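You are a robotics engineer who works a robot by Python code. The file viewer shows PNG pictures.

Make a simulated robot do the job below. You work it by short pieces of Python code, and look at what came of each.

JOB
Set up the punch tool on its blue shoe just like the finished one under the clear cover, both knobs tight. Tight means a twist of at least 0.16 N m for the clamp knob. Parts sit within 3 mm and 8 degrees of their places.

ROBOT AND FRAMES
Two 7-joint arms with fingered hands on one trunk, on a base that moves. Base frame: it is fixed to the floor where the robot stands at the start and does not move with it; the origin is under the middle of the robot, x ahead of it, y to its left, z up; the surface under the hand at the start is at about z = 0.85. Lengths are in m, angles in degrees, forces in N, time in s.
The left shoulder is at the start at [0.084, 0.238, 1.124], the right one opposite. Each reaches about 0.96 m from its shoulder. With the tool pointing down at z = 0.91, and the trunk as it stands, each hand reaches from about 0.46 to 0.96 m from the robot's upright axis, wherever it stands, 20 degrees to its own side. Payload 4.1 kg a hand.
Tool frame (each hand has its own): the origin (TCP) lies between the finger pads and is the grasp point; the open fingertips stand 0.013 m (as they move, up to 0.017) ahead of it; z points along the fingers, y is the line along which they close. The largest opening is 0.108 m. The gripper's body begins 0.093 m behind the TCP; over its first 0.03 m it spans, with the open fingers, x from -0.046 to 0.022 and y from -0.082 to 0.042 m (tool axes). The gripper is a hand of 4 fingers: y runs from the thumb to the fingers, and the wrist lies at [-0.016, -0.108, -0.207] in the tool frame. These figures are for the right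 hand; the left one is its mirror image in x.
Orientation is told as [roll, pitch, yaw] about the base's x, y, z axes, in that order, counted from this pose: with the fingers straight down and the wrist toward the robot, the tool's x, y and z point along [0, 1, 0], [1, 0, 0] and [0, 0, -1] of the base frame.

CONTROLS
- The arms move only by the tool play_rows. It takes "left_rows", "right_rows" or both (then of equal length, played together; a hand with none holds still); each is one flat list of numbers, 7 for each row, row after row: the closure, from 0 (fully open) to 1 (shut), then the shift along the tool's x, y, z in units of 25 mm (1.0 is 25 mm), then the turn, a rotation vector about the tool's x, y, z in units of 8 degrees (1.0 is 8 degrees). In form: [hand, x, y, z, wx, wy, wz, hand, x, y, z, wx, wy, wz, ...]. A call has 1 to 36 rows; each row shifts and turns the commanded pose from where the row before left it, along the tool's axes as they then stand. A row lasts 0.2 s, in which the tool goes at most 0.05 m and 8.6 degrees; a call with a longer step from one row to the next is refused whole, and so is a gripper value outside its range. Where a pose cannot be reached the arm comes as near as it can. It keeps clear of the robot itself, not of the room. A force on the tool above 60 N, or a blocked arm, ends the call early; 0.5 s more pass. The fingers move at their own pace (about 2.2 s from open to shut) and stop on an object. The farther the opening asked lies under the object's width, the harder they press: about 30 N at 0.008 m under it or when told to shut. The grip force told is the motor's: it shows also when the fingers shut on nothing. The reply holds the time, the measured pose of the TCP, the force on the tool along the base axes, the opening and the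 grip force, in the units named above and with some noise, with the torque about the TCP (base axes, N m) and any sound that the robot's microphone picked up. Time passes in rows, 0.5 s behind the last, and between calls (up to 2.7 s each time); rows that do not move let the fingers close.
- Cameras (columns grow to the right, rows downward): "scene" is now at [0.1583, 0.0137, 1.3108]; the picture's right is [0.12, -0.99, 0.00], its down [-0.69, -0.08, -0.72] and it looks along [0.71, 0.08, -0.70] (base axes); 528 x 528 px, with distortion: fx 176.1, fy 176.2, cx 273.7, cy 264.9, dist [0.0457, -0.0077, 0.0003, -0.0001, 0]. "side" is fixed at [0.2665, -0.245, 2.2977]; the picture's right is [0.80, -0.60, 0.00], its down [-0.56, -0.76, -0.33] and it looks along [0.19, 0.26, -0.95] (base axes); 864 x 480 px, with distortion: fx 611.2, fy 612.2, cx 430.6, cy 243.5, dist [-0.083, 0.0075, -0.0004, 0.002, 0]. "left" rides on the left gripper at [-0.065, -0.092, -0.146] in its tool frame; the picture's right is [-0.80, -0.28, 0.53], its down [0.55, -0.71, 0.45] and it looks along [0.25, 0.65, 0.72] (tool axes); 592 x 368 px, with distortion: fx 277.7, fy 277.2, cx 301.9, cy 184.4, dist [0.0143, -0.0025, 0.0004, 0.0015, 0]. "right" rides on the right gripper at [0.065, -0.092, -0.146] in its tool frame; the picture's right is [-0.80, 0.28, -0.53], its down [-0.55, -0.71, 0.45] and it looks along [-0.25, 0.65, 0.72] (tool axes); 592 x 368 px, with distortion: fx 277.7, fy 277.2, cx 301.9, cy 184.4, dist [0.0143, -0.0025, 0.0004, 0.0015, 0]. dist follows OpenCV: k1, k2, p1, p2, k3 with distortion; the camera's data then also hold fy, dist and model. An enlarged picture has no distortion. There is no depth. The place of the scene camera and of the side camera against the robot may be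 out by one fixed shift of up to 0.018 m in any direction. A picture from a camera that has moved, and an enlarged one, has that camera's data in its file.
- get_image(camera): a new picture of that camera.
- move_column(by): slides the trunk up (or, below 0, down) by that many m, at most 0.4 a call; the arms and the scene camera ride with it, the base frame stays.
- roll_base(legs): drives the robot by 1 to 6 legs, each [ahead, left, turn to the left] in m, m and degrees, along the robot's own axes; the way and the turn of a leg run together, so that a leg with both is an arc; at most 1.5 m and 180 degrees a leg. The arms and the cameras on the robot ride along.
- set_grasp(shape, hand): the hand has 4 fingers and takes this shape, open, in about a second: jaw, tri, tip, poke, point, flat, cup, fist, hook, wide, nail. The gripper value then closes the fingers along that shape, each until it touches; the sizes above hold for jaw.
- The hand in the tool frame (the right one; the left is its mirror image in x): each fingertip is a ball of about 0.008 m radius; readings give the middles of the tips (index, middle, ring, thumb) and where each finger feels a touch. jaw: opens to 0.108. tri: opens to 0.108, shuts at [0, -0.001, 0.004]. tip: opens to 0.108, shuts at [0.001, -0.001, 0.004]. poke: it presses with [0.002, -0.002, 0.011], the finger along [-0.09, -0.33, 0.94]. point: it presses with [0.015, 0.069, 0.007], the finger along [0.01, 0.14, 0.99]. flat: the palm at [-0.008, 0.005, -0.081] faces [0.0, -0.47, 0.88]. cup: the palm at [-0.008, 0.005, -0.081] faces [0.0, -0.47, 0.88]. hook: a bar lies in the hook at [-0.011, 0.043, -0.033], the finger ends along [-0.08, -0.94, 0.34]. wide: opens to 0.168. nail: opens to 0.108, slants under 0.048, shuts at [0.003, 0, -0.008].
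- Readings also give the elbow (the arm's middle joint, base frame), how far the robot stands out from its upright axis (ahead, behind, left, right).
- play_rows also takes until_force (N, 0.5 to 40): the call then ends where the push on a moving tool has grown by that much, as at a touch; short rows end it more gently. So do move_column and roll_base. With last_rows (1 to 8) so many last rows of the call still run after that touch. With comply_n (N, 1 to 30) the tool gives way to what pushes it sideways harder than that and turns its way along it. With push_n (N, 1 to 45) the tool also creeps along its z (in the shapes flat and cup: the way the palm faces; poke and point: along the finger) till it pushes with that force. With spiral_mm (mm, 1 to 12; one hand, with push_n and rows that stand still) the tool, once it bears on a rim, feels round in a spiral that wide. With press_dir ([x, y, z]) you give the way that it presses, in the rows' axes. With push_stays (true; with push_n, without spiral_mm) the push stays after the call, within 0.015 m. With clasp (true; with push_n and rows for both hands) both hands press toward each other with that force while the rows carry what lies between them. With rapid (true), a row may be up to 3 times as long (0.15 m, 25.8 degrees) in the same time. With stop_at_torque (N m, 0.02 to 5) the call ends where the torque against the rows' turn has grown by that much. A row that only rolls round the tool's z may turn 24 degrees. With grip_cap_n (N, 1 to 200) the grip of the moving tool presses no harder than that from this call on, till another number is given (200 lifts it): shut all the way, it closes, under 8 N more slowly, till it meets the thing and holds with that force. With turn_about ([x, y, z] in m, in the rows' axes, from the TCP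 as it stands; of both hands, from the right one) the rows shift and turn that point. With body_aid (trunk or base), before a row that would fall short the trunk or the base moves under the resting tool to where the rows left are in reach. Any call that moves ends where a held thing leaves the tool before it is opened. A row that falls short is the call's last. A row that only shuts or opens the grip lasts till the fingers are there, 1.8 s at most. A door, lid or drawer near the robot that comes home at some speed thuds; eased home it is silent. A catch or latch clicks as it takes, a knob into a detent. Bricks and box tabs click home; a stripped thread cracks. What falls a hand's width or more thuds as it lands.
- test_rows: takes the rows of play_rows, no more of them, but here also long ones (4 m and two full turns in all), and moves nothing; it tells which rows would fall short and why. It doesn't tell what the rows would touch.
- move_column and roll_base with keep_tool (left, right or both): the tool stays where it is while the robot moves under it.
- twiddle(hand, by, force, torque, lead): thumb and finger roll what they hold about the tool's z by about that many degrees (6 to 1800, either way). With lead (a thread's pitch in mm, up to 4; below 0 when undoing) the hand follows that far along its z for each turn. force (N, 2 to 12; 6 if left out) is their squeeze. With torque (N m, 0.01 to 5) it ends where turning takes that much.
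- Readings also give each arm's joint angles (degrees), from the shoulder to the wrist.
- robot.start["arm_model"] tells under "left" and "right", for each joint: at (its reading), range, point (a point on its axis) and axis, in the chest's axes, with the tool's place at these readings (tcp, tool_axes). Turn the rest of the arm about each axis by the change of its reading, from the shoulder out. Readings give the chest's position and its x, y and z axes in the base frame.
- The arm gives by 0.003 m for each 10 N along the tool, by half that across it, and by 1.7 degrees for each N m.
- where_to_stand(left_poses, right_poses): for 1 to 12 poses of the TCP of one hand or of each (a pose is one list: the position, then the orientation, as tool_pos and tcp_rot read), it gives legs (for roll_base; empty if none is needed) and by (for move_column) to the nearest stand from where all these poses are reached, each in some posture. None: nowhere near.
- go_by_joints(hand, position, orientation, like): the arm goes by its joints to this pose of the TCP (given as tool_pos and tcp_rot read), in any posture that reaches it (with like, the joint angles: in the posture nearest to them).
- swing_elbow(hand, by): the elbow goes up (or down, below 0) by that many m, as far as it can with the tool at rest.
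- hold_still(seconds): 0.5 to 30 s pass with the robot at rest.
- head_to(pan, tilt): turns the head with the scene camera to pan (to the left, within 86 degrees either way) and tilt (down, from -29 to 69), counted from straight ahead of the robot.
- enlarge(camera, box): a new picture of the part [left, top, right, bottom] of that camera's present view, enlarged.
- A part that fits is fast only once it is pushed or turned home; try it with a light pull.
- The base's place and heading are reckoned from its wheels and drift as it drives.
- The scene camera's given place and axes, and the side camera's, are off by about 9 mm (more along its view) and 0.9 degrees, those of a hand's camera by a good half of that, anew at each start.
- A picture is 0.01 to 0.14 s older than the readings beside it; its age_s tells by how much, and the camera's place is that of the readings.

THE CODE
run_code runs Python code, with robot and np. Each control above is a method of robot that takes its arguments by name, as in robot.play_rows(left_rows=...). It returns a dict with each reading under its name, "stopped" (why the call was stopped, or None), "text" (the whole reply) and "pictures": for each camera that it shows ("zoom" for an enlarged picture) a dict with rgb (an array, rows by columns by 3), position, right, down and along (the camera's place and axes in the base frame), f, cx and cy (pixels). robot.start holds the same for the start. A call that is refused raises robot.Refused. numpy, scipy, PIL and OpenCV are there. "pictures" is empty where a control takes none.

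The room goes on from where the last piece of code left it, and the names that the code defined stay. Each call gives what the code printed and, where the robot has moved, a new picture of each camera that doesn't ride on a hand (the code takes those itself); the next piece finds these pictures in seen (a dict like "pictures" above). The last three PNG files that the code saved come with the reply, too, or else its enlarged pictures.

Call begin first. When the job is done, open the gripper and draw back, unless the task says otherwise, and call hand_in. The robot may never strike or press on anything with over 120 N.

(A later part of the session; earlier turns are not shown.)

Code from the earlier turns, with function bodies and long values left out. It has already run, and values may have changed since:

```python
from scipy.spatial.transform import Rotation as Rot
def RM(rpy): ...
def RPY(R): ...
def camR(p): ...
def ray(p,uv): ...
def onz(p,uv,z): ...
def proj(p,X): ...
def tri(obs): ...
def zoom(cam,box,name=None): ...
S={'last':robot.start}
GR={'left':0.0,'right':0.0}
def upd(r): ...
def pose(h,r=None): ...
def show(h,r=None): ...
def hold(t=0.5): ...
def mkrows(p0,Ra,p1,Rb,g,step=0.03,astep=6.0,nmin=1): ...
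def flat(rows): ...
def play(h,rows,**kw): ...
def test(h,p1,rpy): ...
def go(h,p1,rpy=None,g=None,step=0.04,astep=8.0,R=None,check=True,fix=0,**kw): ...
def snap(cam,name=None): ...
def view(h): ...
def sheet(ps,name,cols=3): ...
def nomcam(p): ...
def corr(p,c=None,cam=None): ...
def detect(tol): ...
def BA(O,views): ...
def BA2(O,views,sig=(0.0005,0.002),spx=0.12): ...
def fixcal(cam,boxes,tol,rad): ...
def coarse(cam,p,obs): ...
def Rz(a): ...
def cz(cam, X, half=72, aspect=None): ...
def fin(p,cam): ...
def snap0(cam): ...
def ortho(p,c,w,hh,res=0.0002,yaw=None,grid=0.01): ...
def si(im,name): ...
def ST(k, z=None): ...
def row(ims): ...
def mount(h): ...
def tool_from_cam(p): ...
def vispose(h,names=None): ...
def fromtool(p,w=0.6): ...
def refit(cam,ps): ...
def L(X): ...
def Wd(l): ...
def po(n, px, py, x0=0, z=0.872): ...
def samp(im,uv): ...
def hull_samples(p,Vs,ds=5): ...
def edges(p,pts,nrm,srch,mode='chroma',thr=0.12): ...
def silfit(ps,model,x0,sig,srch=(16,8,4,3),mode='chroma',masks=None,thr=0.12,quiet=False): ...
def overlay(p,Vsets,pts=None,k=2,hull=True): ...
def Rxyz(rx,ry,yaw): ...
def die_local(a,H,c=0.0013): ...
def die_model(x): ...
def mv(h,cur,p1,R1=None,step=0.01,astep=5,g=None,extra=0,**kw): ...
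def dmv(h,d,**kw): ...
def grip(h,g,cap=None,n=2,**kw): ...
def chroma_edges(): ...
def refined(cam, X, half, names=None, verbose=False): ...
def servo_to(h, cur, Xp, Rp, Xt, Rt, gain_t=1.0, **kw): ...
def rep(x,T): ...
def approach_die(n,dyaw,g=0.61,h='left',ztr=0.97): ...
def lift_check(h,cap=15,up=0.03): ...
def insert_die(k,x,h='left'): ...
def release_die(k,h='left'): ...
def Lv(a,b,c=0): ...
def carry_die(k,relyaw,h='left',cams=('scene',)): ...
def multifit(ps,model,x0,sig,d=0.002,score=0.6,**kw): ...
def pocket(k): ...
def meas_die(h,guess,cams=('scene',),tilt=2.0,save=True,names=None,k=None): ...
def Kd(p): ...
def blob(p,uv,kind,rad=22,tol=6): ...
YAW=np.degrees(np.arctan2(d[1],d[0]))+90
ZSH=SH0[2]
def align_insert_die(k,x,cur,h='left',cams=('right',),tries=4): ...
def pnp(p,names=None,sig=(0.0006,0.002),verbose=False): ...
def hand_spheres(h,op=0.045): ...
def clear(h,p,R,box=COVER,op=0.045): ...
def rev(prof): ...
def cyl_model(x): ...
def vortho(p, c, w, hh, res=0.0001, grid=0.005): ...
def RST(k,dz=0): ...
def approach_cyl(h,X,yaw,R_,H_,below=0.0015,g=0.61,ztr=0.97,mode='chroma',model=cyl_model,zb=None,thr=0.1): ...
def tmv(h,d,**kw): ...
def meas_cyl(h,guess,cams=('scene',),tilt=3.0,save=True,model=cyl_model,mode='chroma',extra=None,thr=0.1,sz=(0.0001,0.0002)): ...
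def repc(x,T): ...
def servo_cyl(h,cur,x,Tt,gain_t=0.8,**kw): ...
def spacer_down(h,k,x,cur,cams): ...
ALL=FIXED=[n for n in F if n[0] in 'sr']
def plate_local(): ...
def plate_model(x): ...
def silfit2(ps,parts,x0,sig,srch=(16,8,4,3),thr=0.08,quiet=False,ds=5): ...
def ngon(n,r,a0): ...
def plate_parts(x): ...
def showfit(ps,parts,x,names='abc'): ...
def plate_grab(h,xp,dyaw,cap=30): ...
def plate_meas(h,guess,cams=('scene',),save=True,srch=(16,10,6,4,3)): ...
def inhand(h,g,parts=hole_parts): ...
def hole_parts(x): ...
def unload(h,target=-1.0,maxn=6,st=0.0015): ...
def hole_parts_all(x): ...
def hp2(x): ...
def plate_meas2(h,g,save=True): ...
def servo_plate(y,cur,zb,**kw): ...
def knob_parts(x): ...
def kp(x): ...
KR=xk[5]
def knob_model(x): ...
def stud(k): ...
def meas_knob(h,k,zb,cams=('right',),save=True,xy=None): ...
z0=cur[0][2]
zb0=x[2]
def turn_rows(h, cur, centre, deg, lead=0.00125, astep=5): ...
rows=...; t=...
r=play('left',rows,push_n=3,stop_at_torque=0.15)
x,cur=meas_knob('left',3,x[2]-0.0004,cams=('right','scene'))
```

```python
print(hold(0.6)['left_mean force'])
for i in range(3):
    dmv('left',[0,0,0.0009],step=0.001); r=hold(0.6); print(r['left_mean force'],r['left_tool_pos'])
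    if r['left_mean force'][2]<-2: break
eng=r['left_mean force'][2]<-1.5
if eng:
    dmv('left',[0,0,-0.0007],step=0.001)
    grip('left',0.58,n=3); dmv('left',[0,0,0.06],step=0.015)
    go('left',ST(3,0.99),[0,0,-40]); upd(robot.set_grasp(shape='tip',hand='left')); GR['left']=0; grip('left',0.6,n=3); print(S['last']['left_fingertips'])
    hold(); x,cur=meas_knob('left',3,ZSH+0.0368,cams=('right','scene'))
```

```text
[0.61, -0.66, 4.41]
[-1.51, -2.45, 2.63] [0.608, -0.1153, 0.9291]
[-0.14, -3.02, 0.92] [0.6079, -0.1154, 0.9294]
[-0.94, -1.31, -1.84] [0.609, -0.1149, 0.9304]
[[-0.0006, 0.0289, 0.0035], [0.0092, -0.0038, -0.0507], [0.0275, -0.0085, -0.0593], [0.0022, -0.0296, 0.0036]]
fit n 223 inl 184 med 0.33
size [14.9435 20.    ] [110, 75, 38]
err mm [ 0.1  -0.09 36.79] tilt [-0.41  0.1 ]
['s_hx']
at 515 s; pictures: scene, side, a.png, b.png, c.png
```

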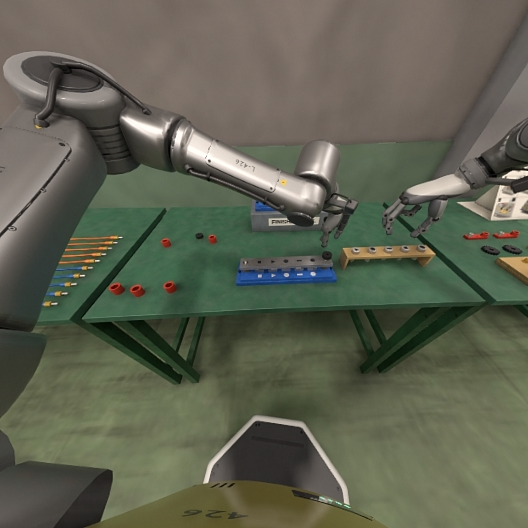

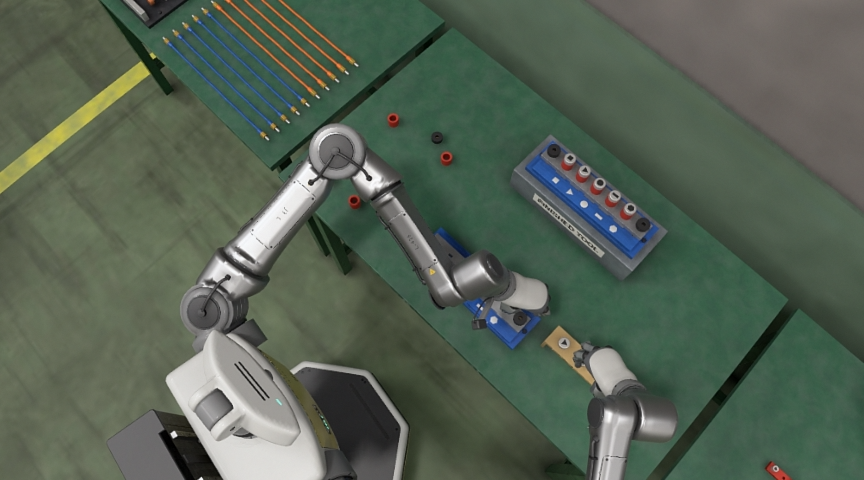

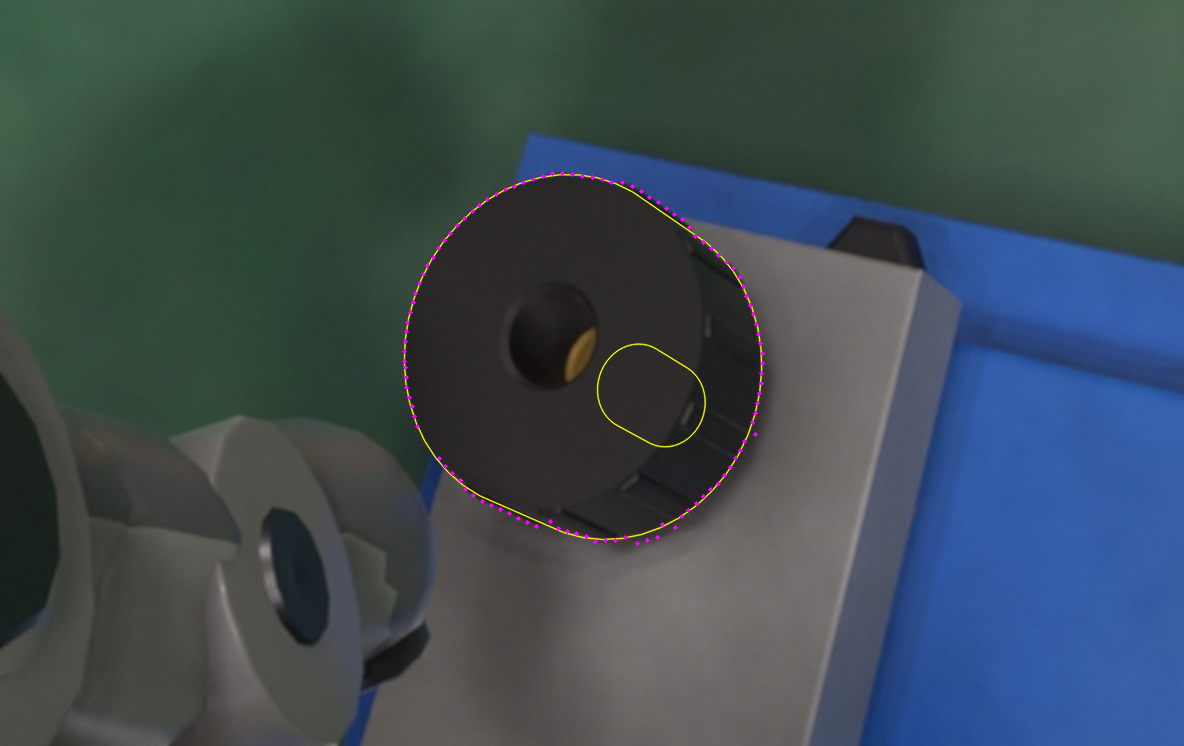

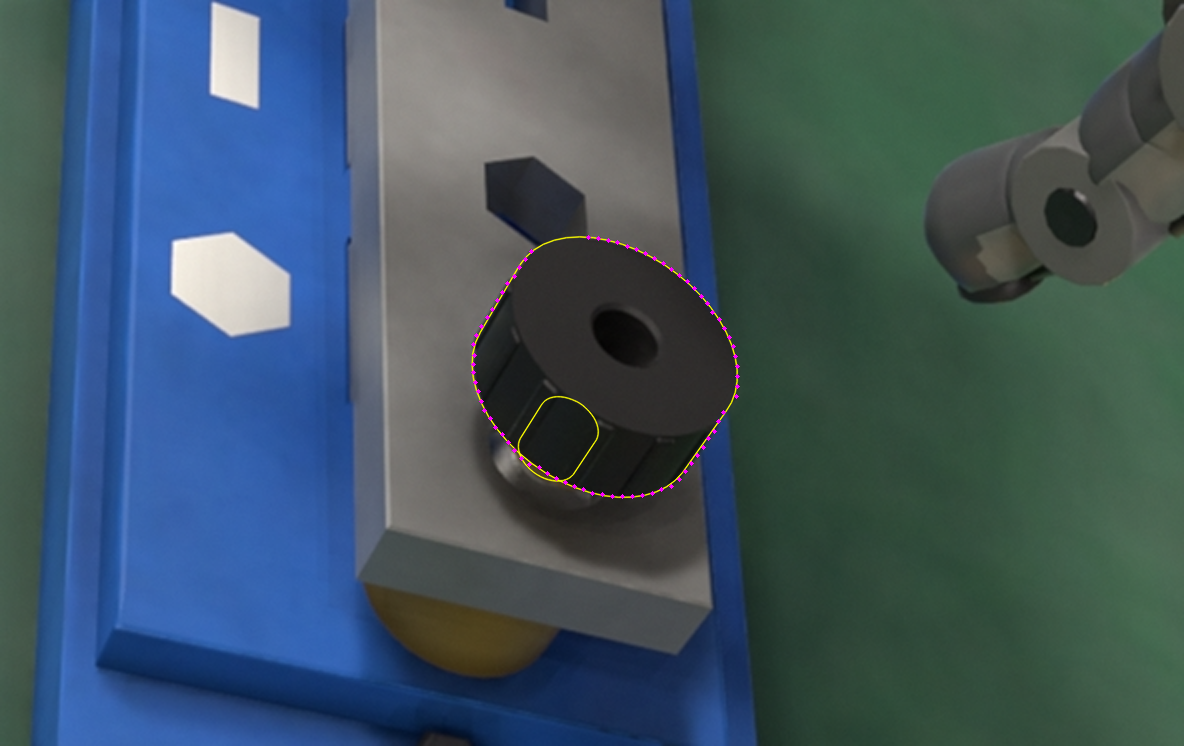

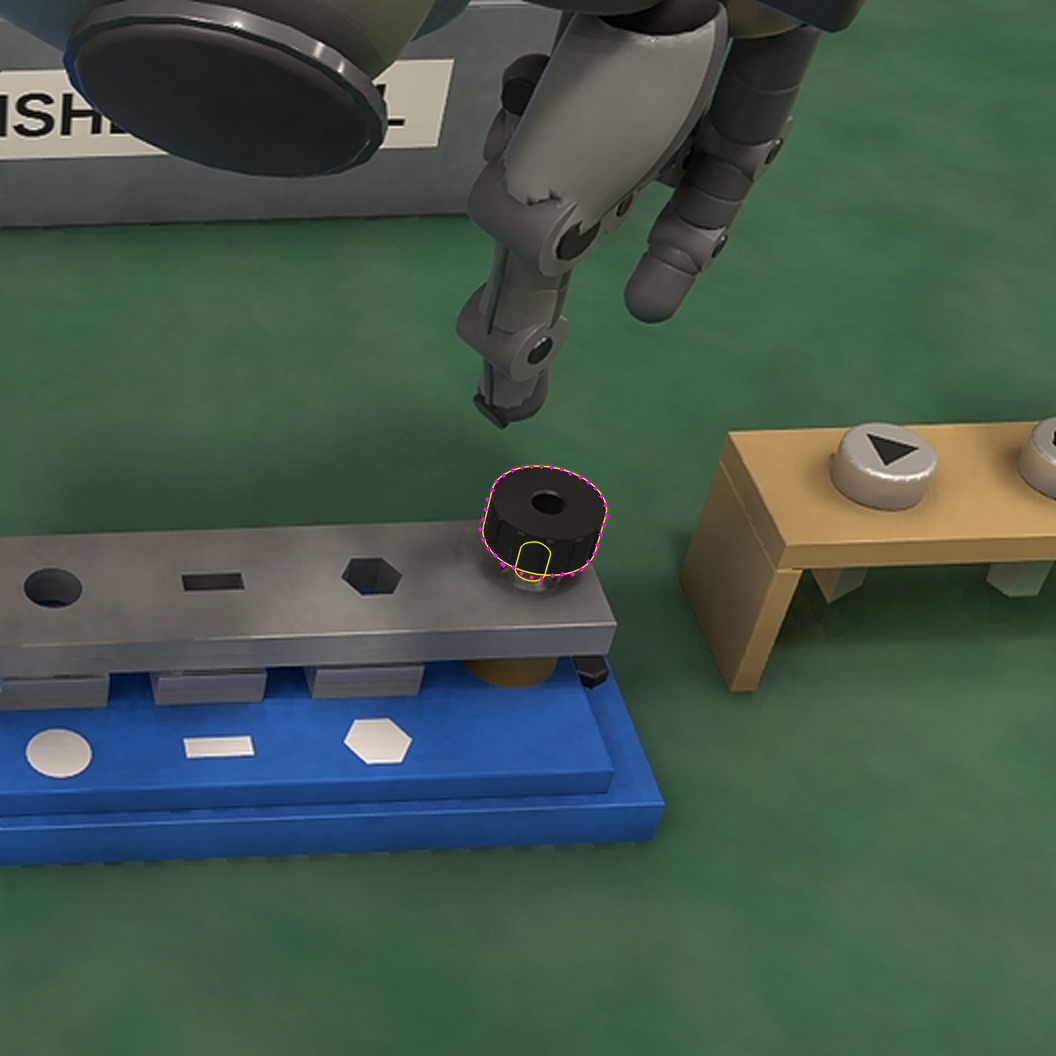

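```python
def to_knob(h,k,zb,yaw,dx=0.0005,cams=('scene',)):
    Rg=RM([0,0,yaw]); sx=dx if h=='left' else -dx
    for dz in [0.012,0.0,0.0]:
        cur=tool_from_cam(refined(h,ST(k,zb),68,ALL)); tg=ST(k,zb+0.018+dz)-Rg@[sx,0,0]
        if dz==0 and np.linalg.norm(cur[0]-tg)<0.0007: break
        r=mv(h,cur,tg,Rg,step=0.006 if dz else 0.003,until_force=4)
        if r['stopped']: raise RuntimeError(r['stopped'])
    cur=tool_from_cam(refined(h,ST(k,zb),68,ALL)); print('knob top in tool',(cur[1].T@(ST(k,zb+0.02)-cur[0])*1000).round(1),S['pnp_'+h])
to_knob('left',3,ZSH+0.0368,-40)
r=upd(robot.twiddle(hand='left',by=360,force=6,torque=0.1,lead=1.25)); print(r['text']); 
x,cur=meas_knob('left',3,ZSH+0.036,cams=('right','scene'))
```

```text
knob top in tool [ 0.7 -0.5 -2.5] ['s_hx']
clock: 559.2
left_tool_pos: [0.6083, -0.1169, 0.9286]
left_tcp_rot: [0.8, -0.1, -40.1]
left_contact_force: [0.4, 0.8, -0.7]
left_mean force: [0.04, -0.35, -0.19]
left_ft_torque: [-0.02, -0.03, 0.02]
left_gripper_width: 0.0356
left_gripper_force: 0.0
left_shape: tip
left_fingertips: [[0.0002, 0.0256, 0.0053], [0.0092, -0.0038, -0.0507], [0.0275, -0.0085, -0.0593], [0.0026, -0.0258, 0.0033]]
left_joint angles: [87.0, 32.1, -79.4, 109.8, 55.4, -64.2, 64.1]
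left_elbow: [0.471, 0.3031, 1.1433]
right_tool_pos: [0.6188, -0.3013, 1.0201]
right_tcp_rot: [0.1, 0.3, 70.1]
right_contact_force: [-0.6, 0.6, 0.0]
right_mean force: [0.03, -0.09, 0.05]
right_ft_torque: [0.01, 0.02, -0.02]
right_gripper_width: 0.0432
right_gripper_force: 0.1
right_shape: tri
right_fingertips: [[0.0096, 0.0281, 0.0042], [-0.008, 0.0283, 0.0035], [-0.0268, -0.0077, -0.0599], [-0.0016, -0.0303, 0.0032]]
right_joint angles: [64.3, 76.0, -42.1, 104.4, 112.7, -73.0, -26.7]
right_elbow: [0.2968, -0.5612, 1.1539]
trunk travel left (down, up): [-0.622, 0.318]
robot x, y, heading: [-0.0027, 0.0012, -0.1]
stands out: [0.677, 0.289, 0.361, 0.637]
chest position: [0.004, -0.0019, 1.1153]
chest axes: [[1.0, 0.0, -0.0045], [0.0, 1.0, 0.0016], [0.0045, -0.0016, 1.0]]
head pan, tilt: [6.8, 44.1]
fingers rolled: 360.0
strokes: 5
fit n 199 inl 131 med 0.51
size [14.8452 20.    ] [102, 69, 28]
err mm [-0.33  0.07 35.57] tilt [0.03 0.93]
['s_hx']
at 559 s; pictures: scene, side, a.png, b.png, c.png
```

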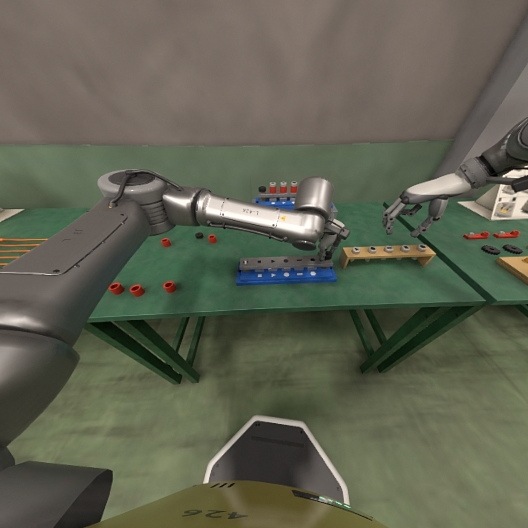

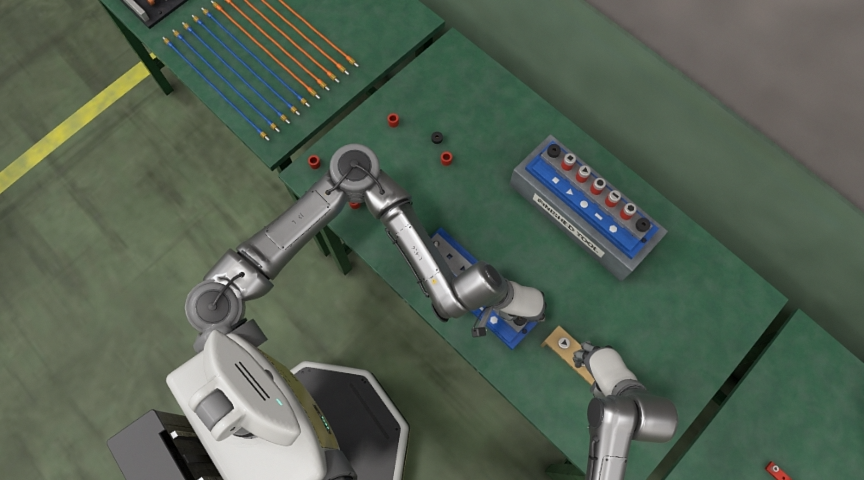

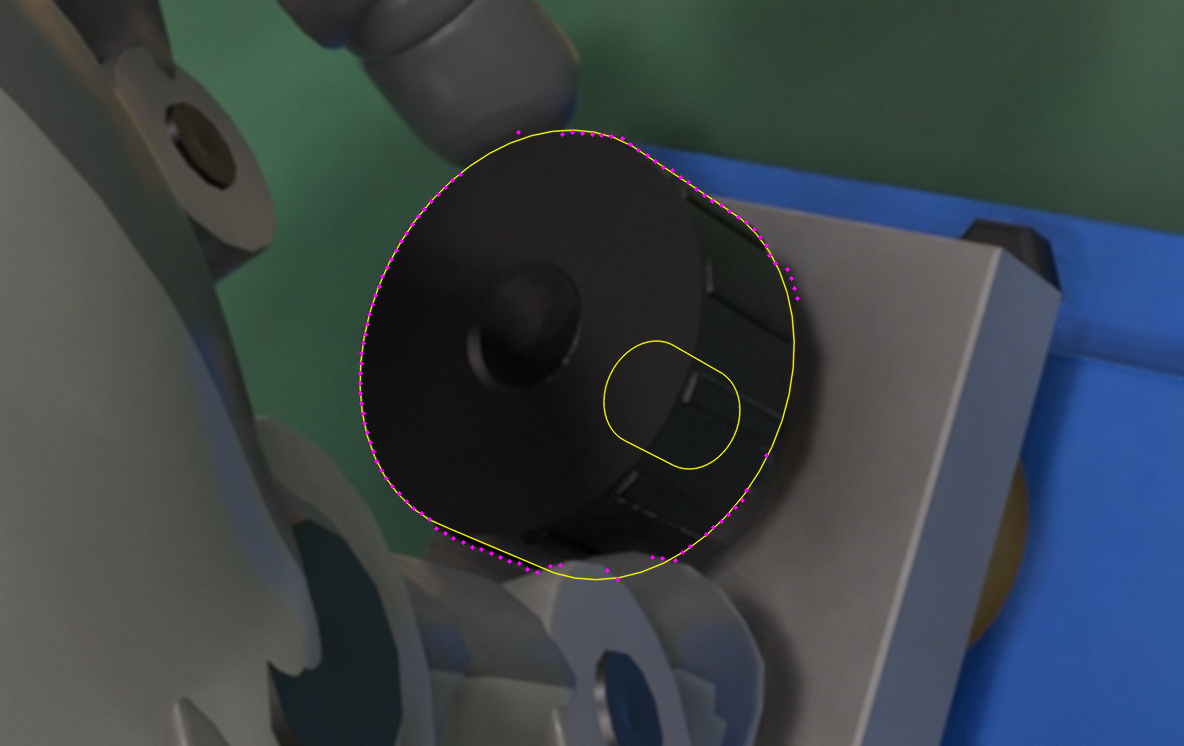

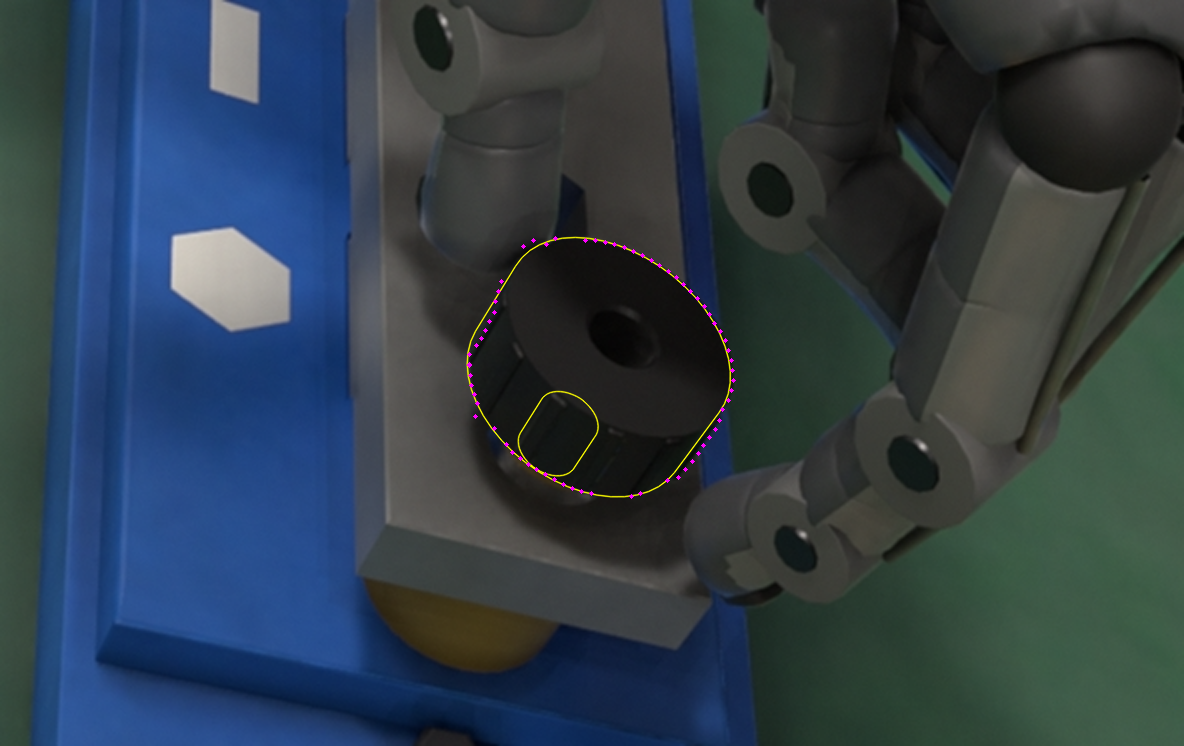

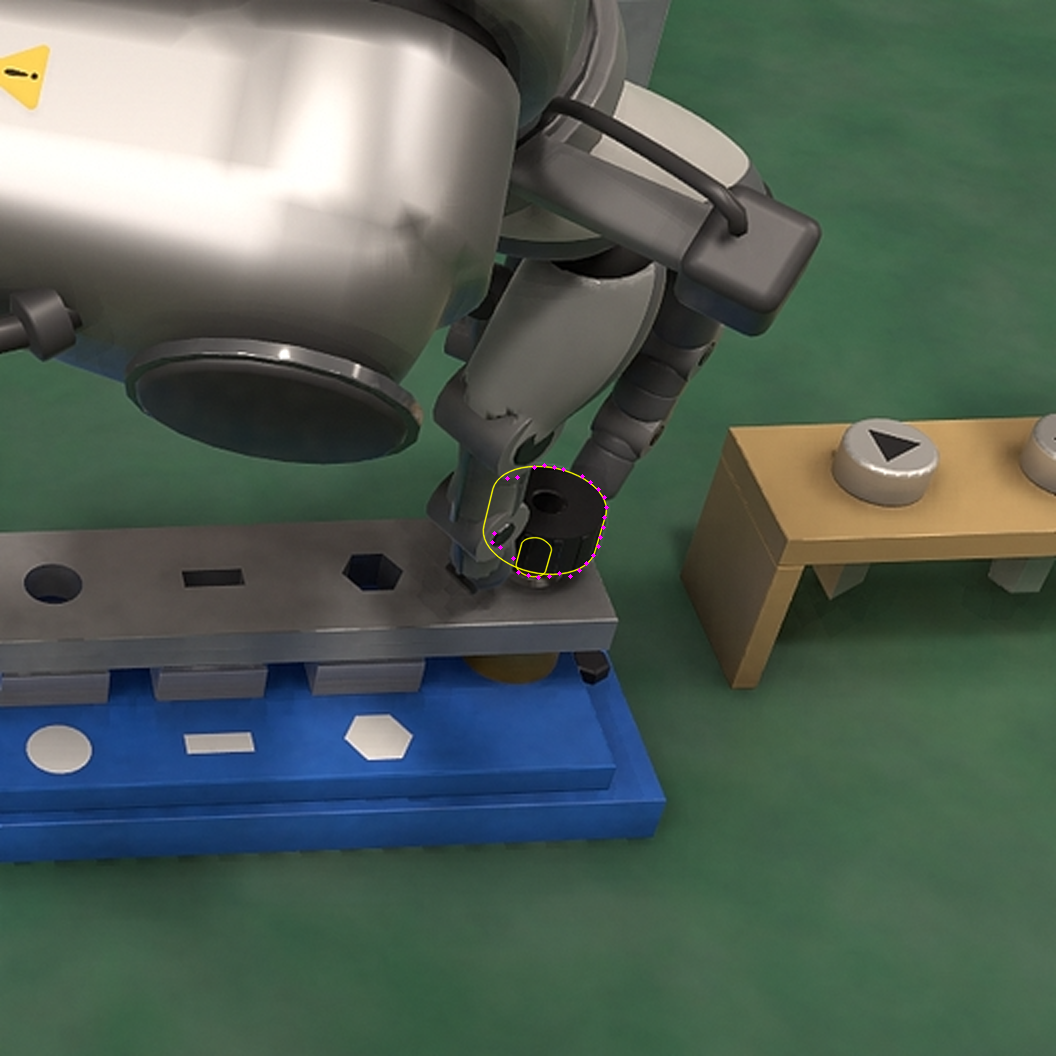

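```python
def tw(h,by,torque,force=7):
    r=upd(robot.twiddle(hand=h,by=by,force=force,torque=torque,lead=1.25))
    print([l for l in r['text'].split('\n') if not l.startswith(('left_','right_','chest','trunk','robot','stands','head'))]); show(h)
    GR[h]=1-r[h+'_gripper_width']/0.108
    return r
r=tw('left',1300,0.1)
x,cur=meas_knob('left',3,pose('left')[0][2]-0.0175,cams=('right','scene'))
```

```text
['clock: 620.2', 'fingers rolled: 660.0', 'strokes: 9']
left pos [0.6078, -0.1193, 0.9282] rot [1.8, 0.2, -160.5] F [0.0, -0.6, -0.3] T [0.01, -0.04, 0.01] w 0.0348 gf 0.1 stopped: None
fit n 182 inl 90 med 1.01
size [14.9071 20.    ] [113, 32, 37]
err mm [ 0.66 -1.6  32.97] tilt [-0.24  0.87]
[]
at 620 s; pictures: scene, side, a.png, b.png, c.png
```

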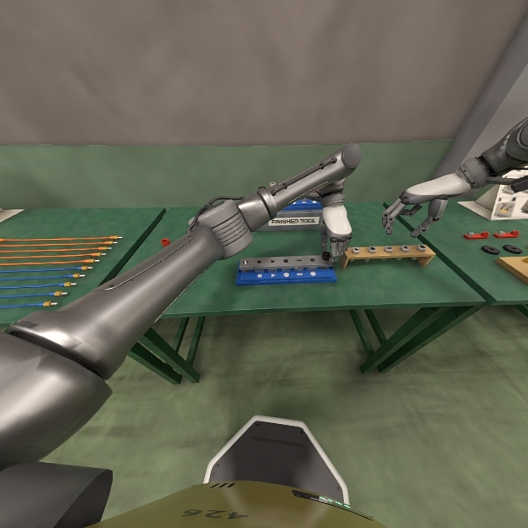

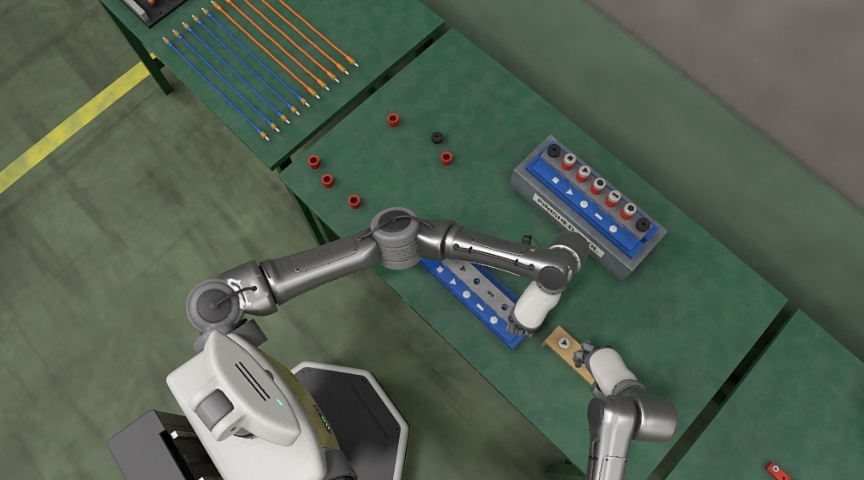

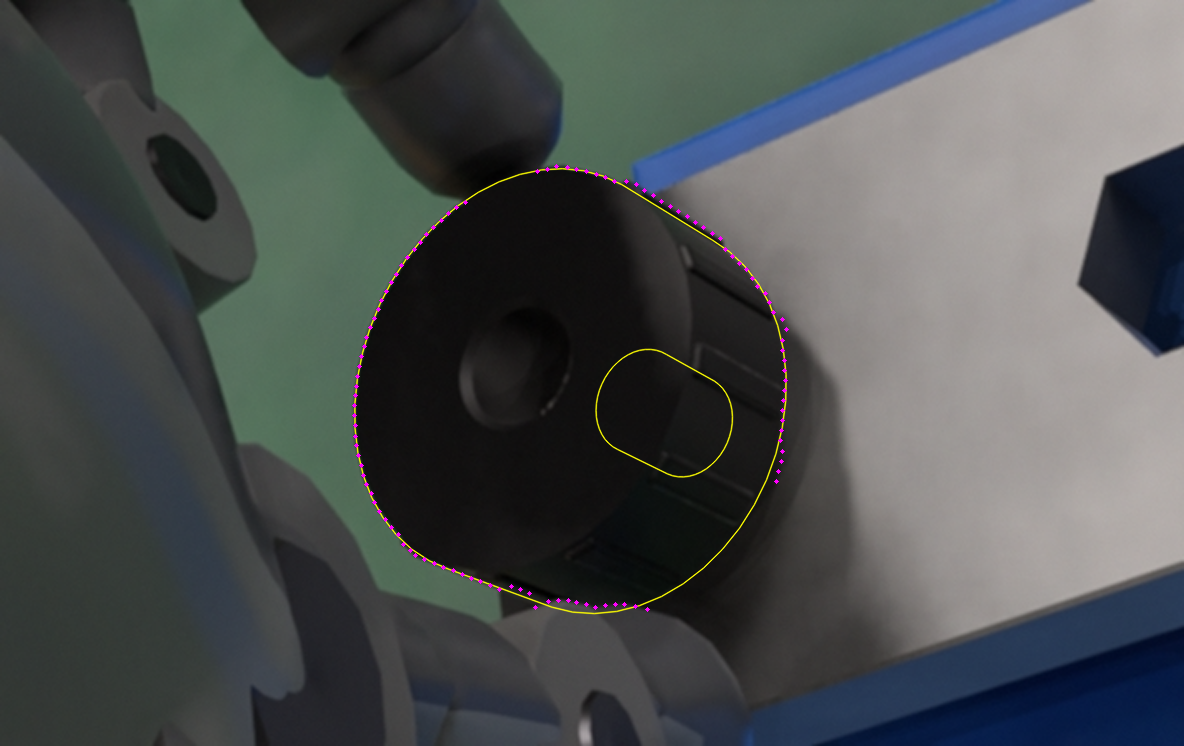

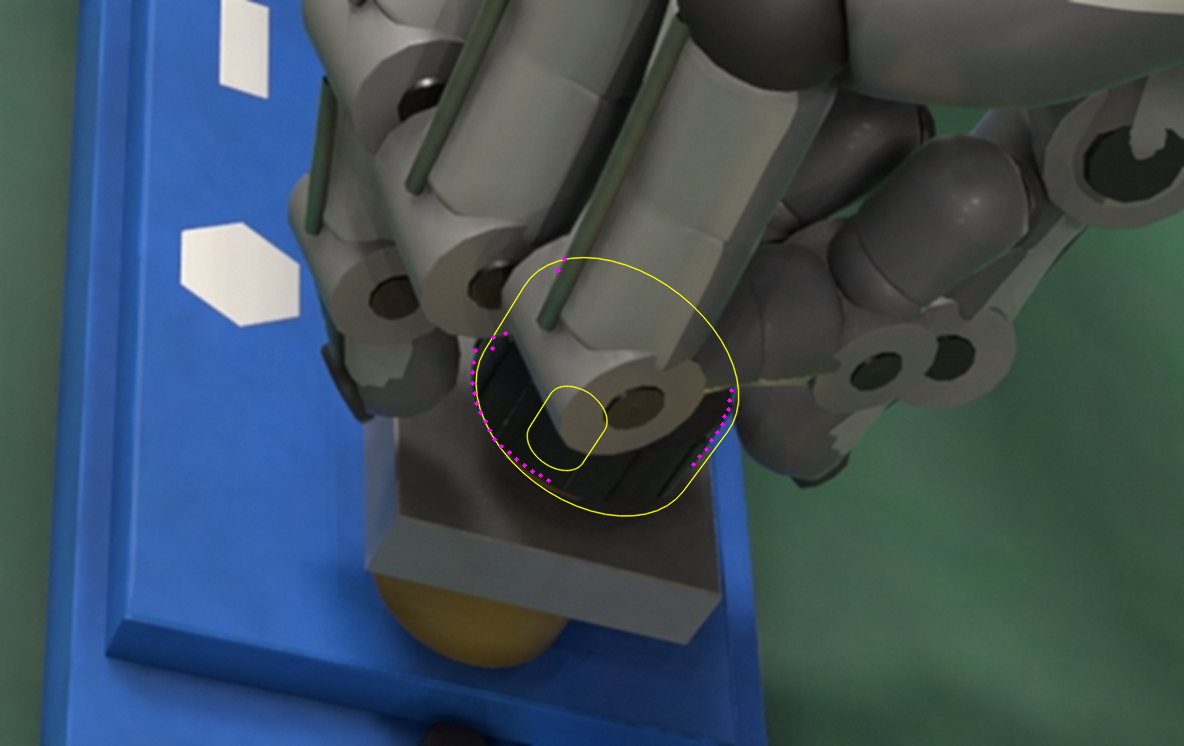

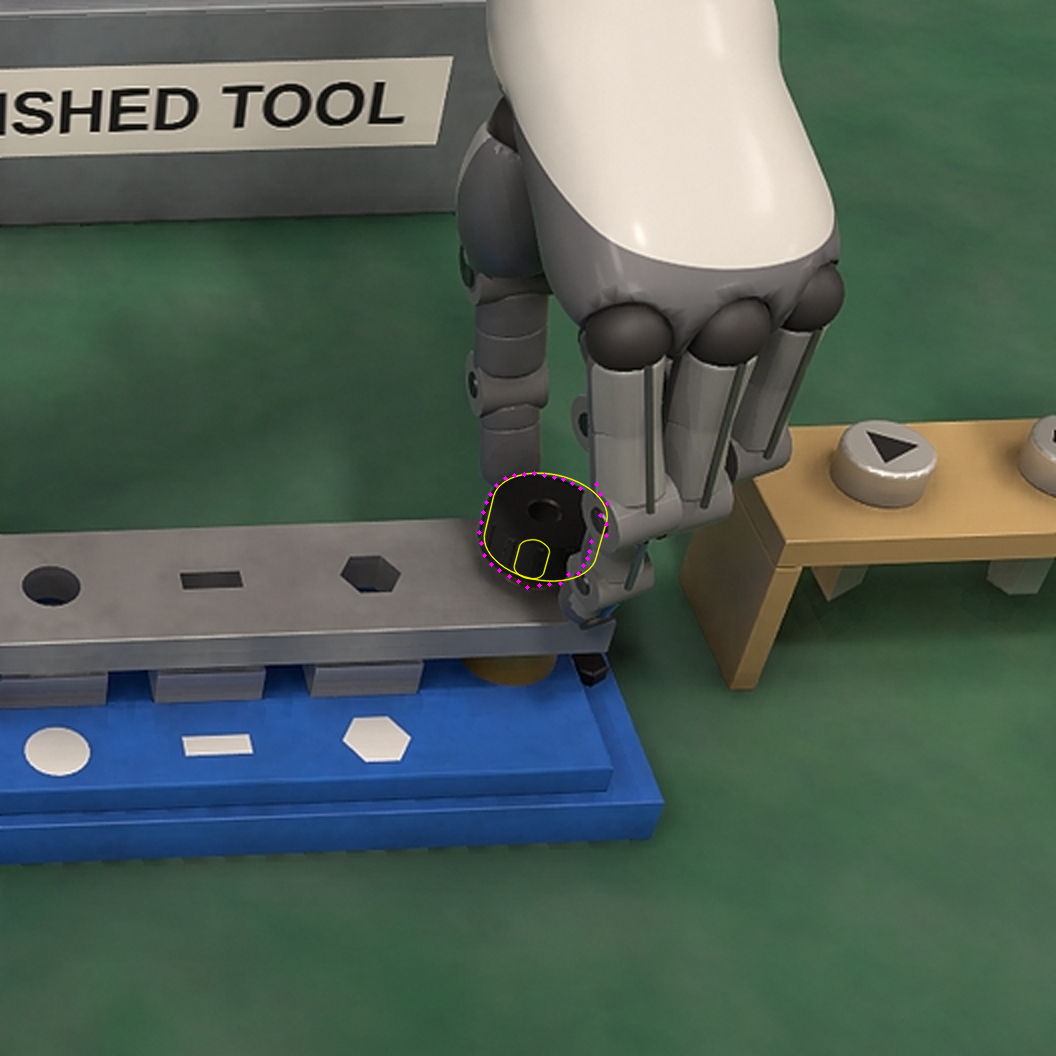

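```python
c=pose('left'); print(clear('left',*c))
grip('left',0.58,n=2); dmv('left',[0,0,0.05],step=0.012)
go('left',ST(3,0.985),[0,0,-60],astep=6); upd(robot.set_grasp(shape='tri',hand='left')); GR['left']=0; grip('left',0.58,n=3)
go('left',ST(3,0.985),[0,0,YAW+10],astep=6); hold()
x,cur=meas_knob('left',3,ZSH+0.033,cams=('right',)); print(S['last']['left_elbow'])
```

```text
(np.float64(0.0995), 24)
fit n 163 inl 124 med 0.32
size [14.9131 20.    ] [91, 72]
err mm [ 0.21  0.07 32.78] tilt [-0.69  0.05]
['s_tr', 's_ci', 's_sl', 's_hx', 'r_tr', 'r_ci', 'r_sl', 'r_hx']
[0.4719, 0.2095, 1.1859]
at 638 s; pictures: scene, side, a.png, b.png
```

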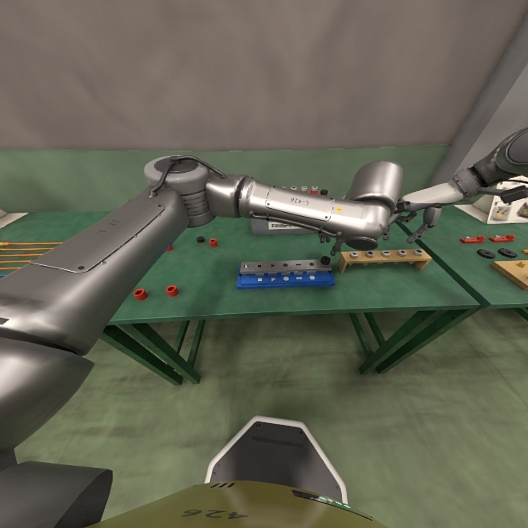

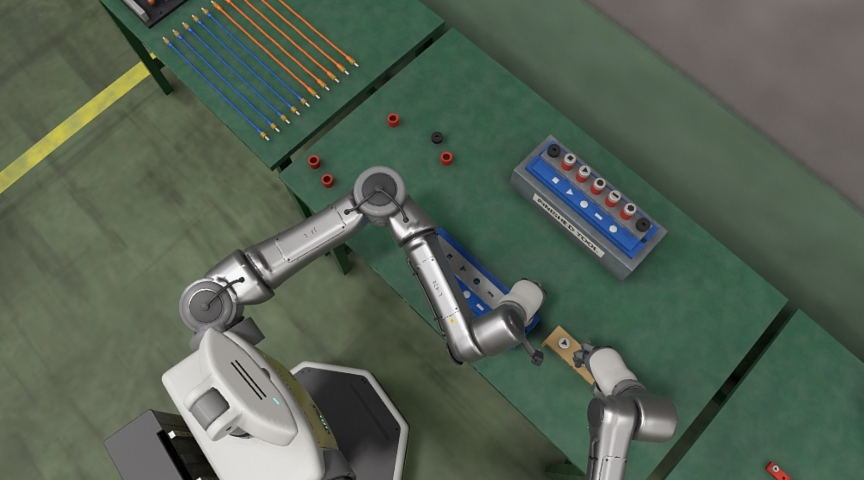

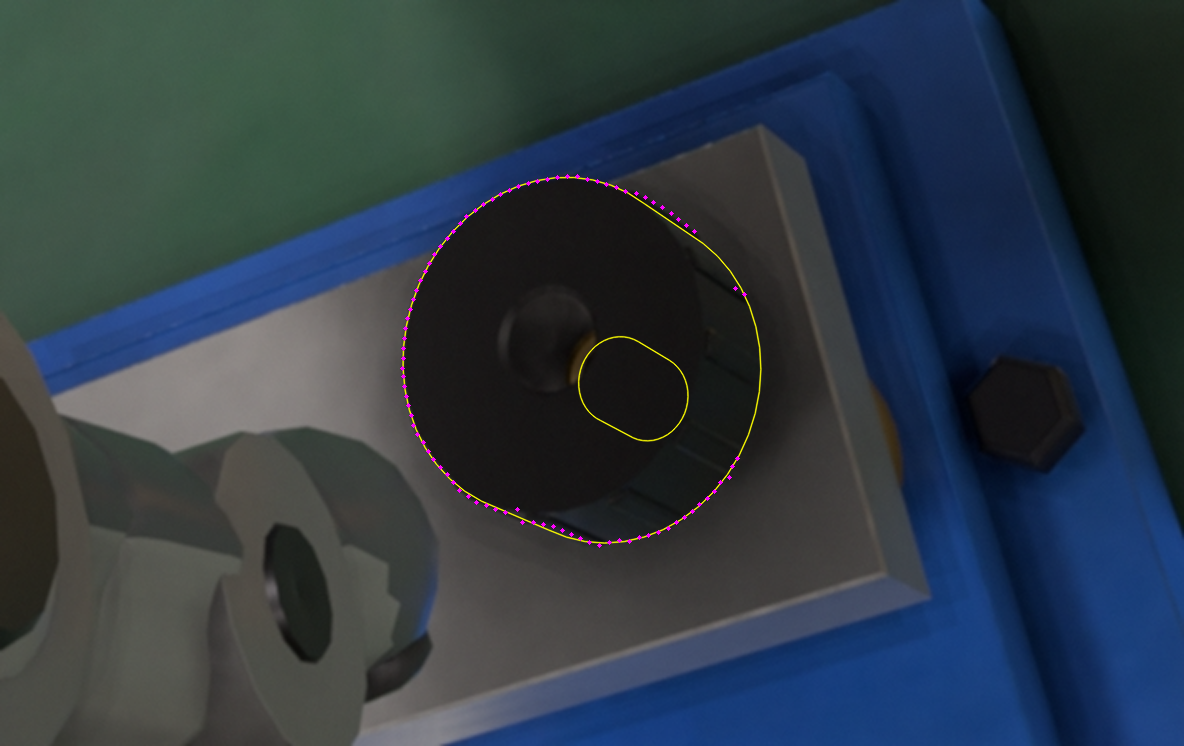

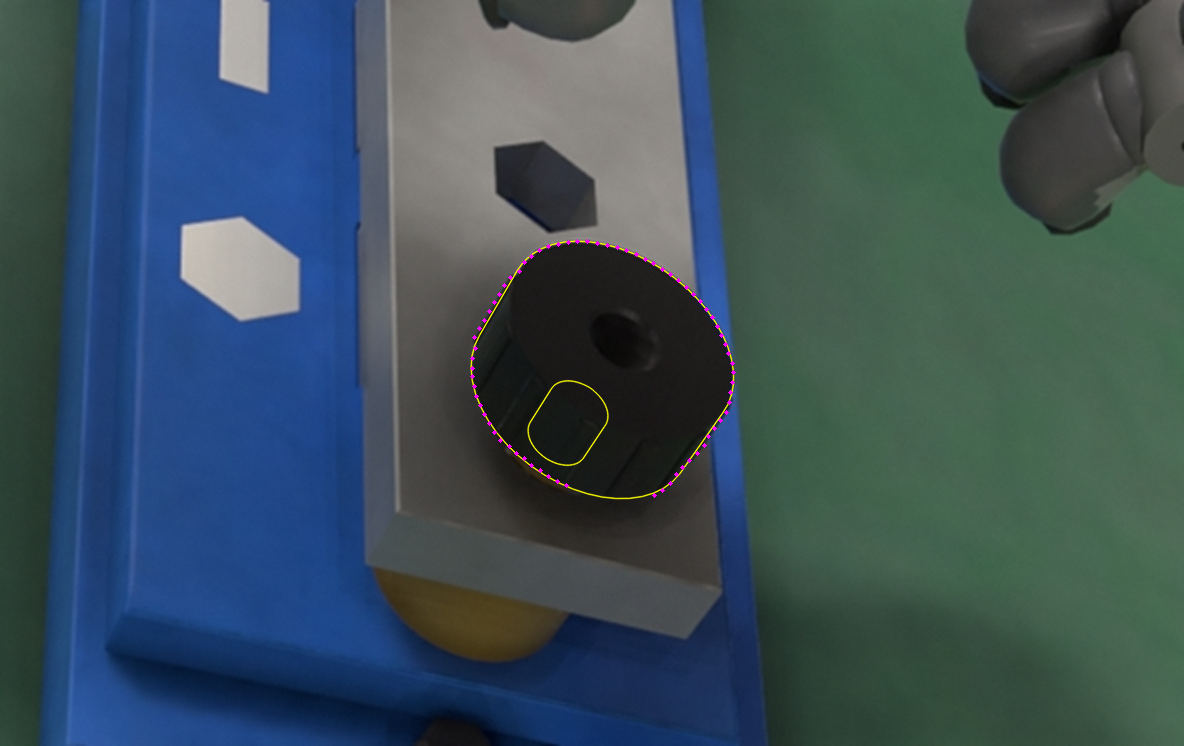

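```python
go('right',[0.62,-0.325,1.02],[0,0,70])
def tz(h,n=6):
    v=[];f=[]
    for i in range(n):
        r=hold(0.5); v.append(r[h+'_ft_torque']); f.append(r[h+'_mean force'])
    return np.mean(v,0),np.mean(f,0)
def stroke(h,k,zb,yaw0,deg,cap=20,stop=0.12,astep=4):
    c=pose(h); cy=RPY(c[1])[2]
    if abs(cy-yaw0)>5:
        go(h,ST(k,max(c[0][2],zb+0.022)),[0,0,yaw0],astep=7)
    to_knob(h,k,zb,yaw0,dx=0.0)
    grip(h,1.0,cap=cap,n=3)
    cur=tool_from_cam(refined(h,ST(k,zb),68,ALL))
    rows=turn_rows(h,cur,ST(k),deg,astep=astep)
    t=robot.test_rows(**{h+'_rows':flat(rows)})['text']; assert t.startswith('every'),t
    r=play(h,rows,stop_at_torque=stop); show(h)
    print([l for l in r['text'].split('\n') if not l.startswith(('left','right','chest','trunk','robot','stands','head','clock'))])
    return r,yaw0-r[h+'_tcp_rot'][2]
zb=ZSH+0.0328
for i in range(4):
    r,d=stroke('left',3,zb,YAW,110); zb-=d/360*0.00125
    if r['stopped']: break
    grip('left',0.58,n=3)
print(tz('left'))
```

```text
knob top in tool [ 0.4  1.5 -2.3] ['s_sl', 'r_sl']
left pos [0.6063, -0.1155, 0.927] rot [0.4, -0.6, -101.6] F [0.7, -5.3, 0.3] T [-0.04, 0.01, 0.02] w 0.0217 gf 20.5 stopped: None
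[]
knob top in tool [ 0.2 -0.4 -0.6] ['s_sl', 'r_sl']
left pos [0.6082, -0.117, 0.9253] rot [0.3, -0.4, -101.8] F [1.9, -3.5, 3.7] T [-0.07, -0.02, 0.01] w 0.0206 gf 20.1 stopped: None
[]
knob top in tool [-0.1  0.3 -1.7] ['s_sl', 'r_sl']
left pos [0.6052, -0.1163, 0.9254] rot [0.0, 0.1, -3.5] F [1.6, 0.1, 0.8] T [-0.03, -0.03, 0.06] w 0.0199 gf 20.2 stopped: stopped in row 4 (left hand): the torque grew by the amount asked; the commanded pose is now the measured one
['stopped in row 4 (left hand): the torque grew by the amount asked; the commanded pose is now the measured one']
(array([-0.01  , -0.0317,  0.0833]), array([ 0.8683, -0.205 ,  0.28  ]))
at 687 s; pictures: scene, side, 1125_zoom.png, 1126_zoom.png, 1129_zoom.png
```

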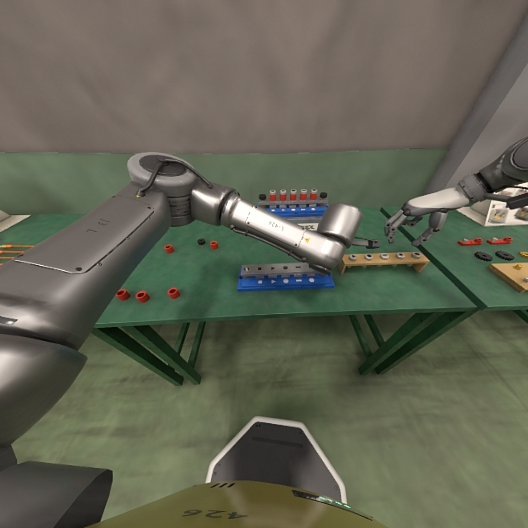

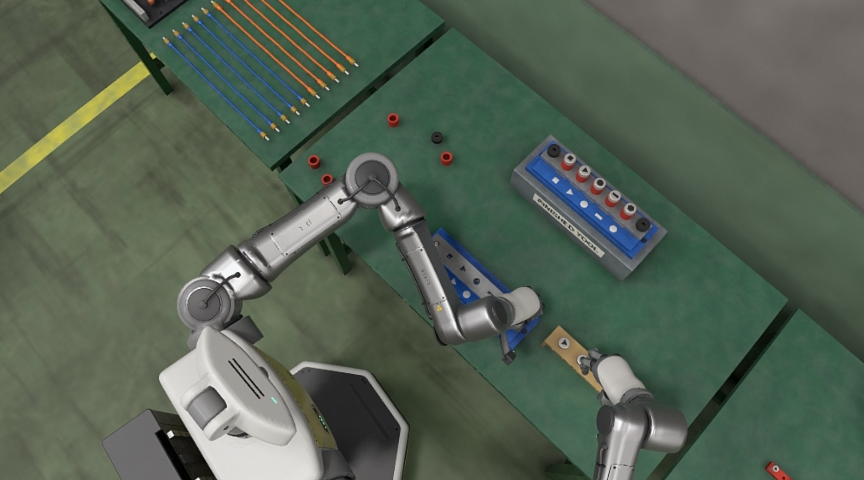

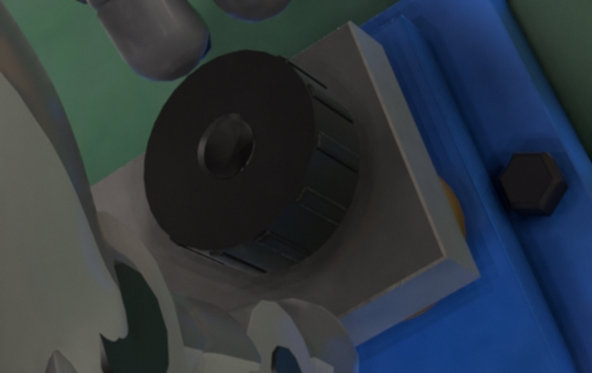

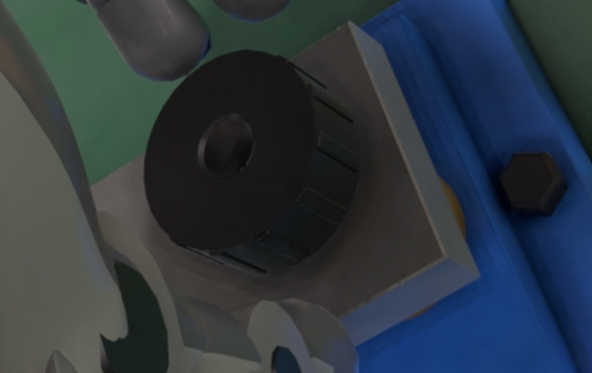

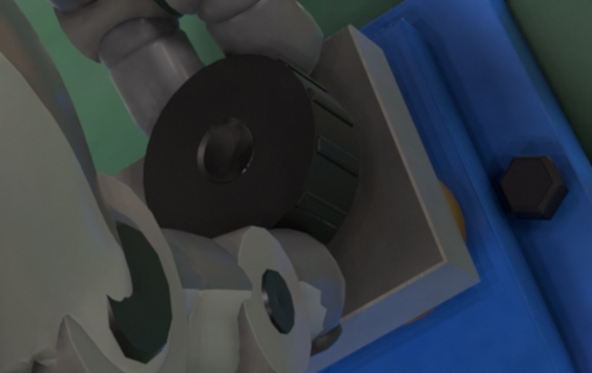

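```python
def tighten(h,k,goal=0.24,stepdeg=3,maxn=20):
    grip(h,1.0,cap=30,n=2)
    for i in range(maxn):
        cur=tool_from_cam(refined(h,ST(k,ZSH+0.032),68,ALL))
        r=play(h,turn_rows(h,cur,ST(k),stepdeg,lead=0,astep=1.5))
        txt=[l for l in r['text'].split('\n') if not l.startswith(('left','right','chest','trunk','robot','stands','head','clock'))]
        t,f=tz(h,6); print('yaw',S['last'][h+'_tcp_rot'][2],'T',t.round(3),'F',f.round(1),'gf',S['last'][h+'_gripper_force'],txt)
        if t[2]>=goal or txt: break
    return t
t=tighten('left',3,maxn=10)
si(overlay(cz('left',ST(3,ZSH+0.045),68),[]),'a.png')
```

```text
yaw -6.7 T [-0.007 -0.038  0.147] F [-0.2  0.7  0.2] gf 30.4 []
yaw -9.3 T [-0.007 -0.043  0.203] F [-0.6 -0.1  0.1] gf 29.9 []
yaw -12.4 T [-0.01   0.007  0.198] F [-2.3 -0.4  0. ] gf 30.2 []
yaw -15.3 T [ 0.005 -0.062  0.232] F [-0.6  0.2  0.1] gf 30.2 []
yaw -18.1 T [ 0.002 -0.062  0.287] F [-0.3  0.6 -0. ] gf 30.2 []
at 707 s; pictures: scene, side, a.png
```

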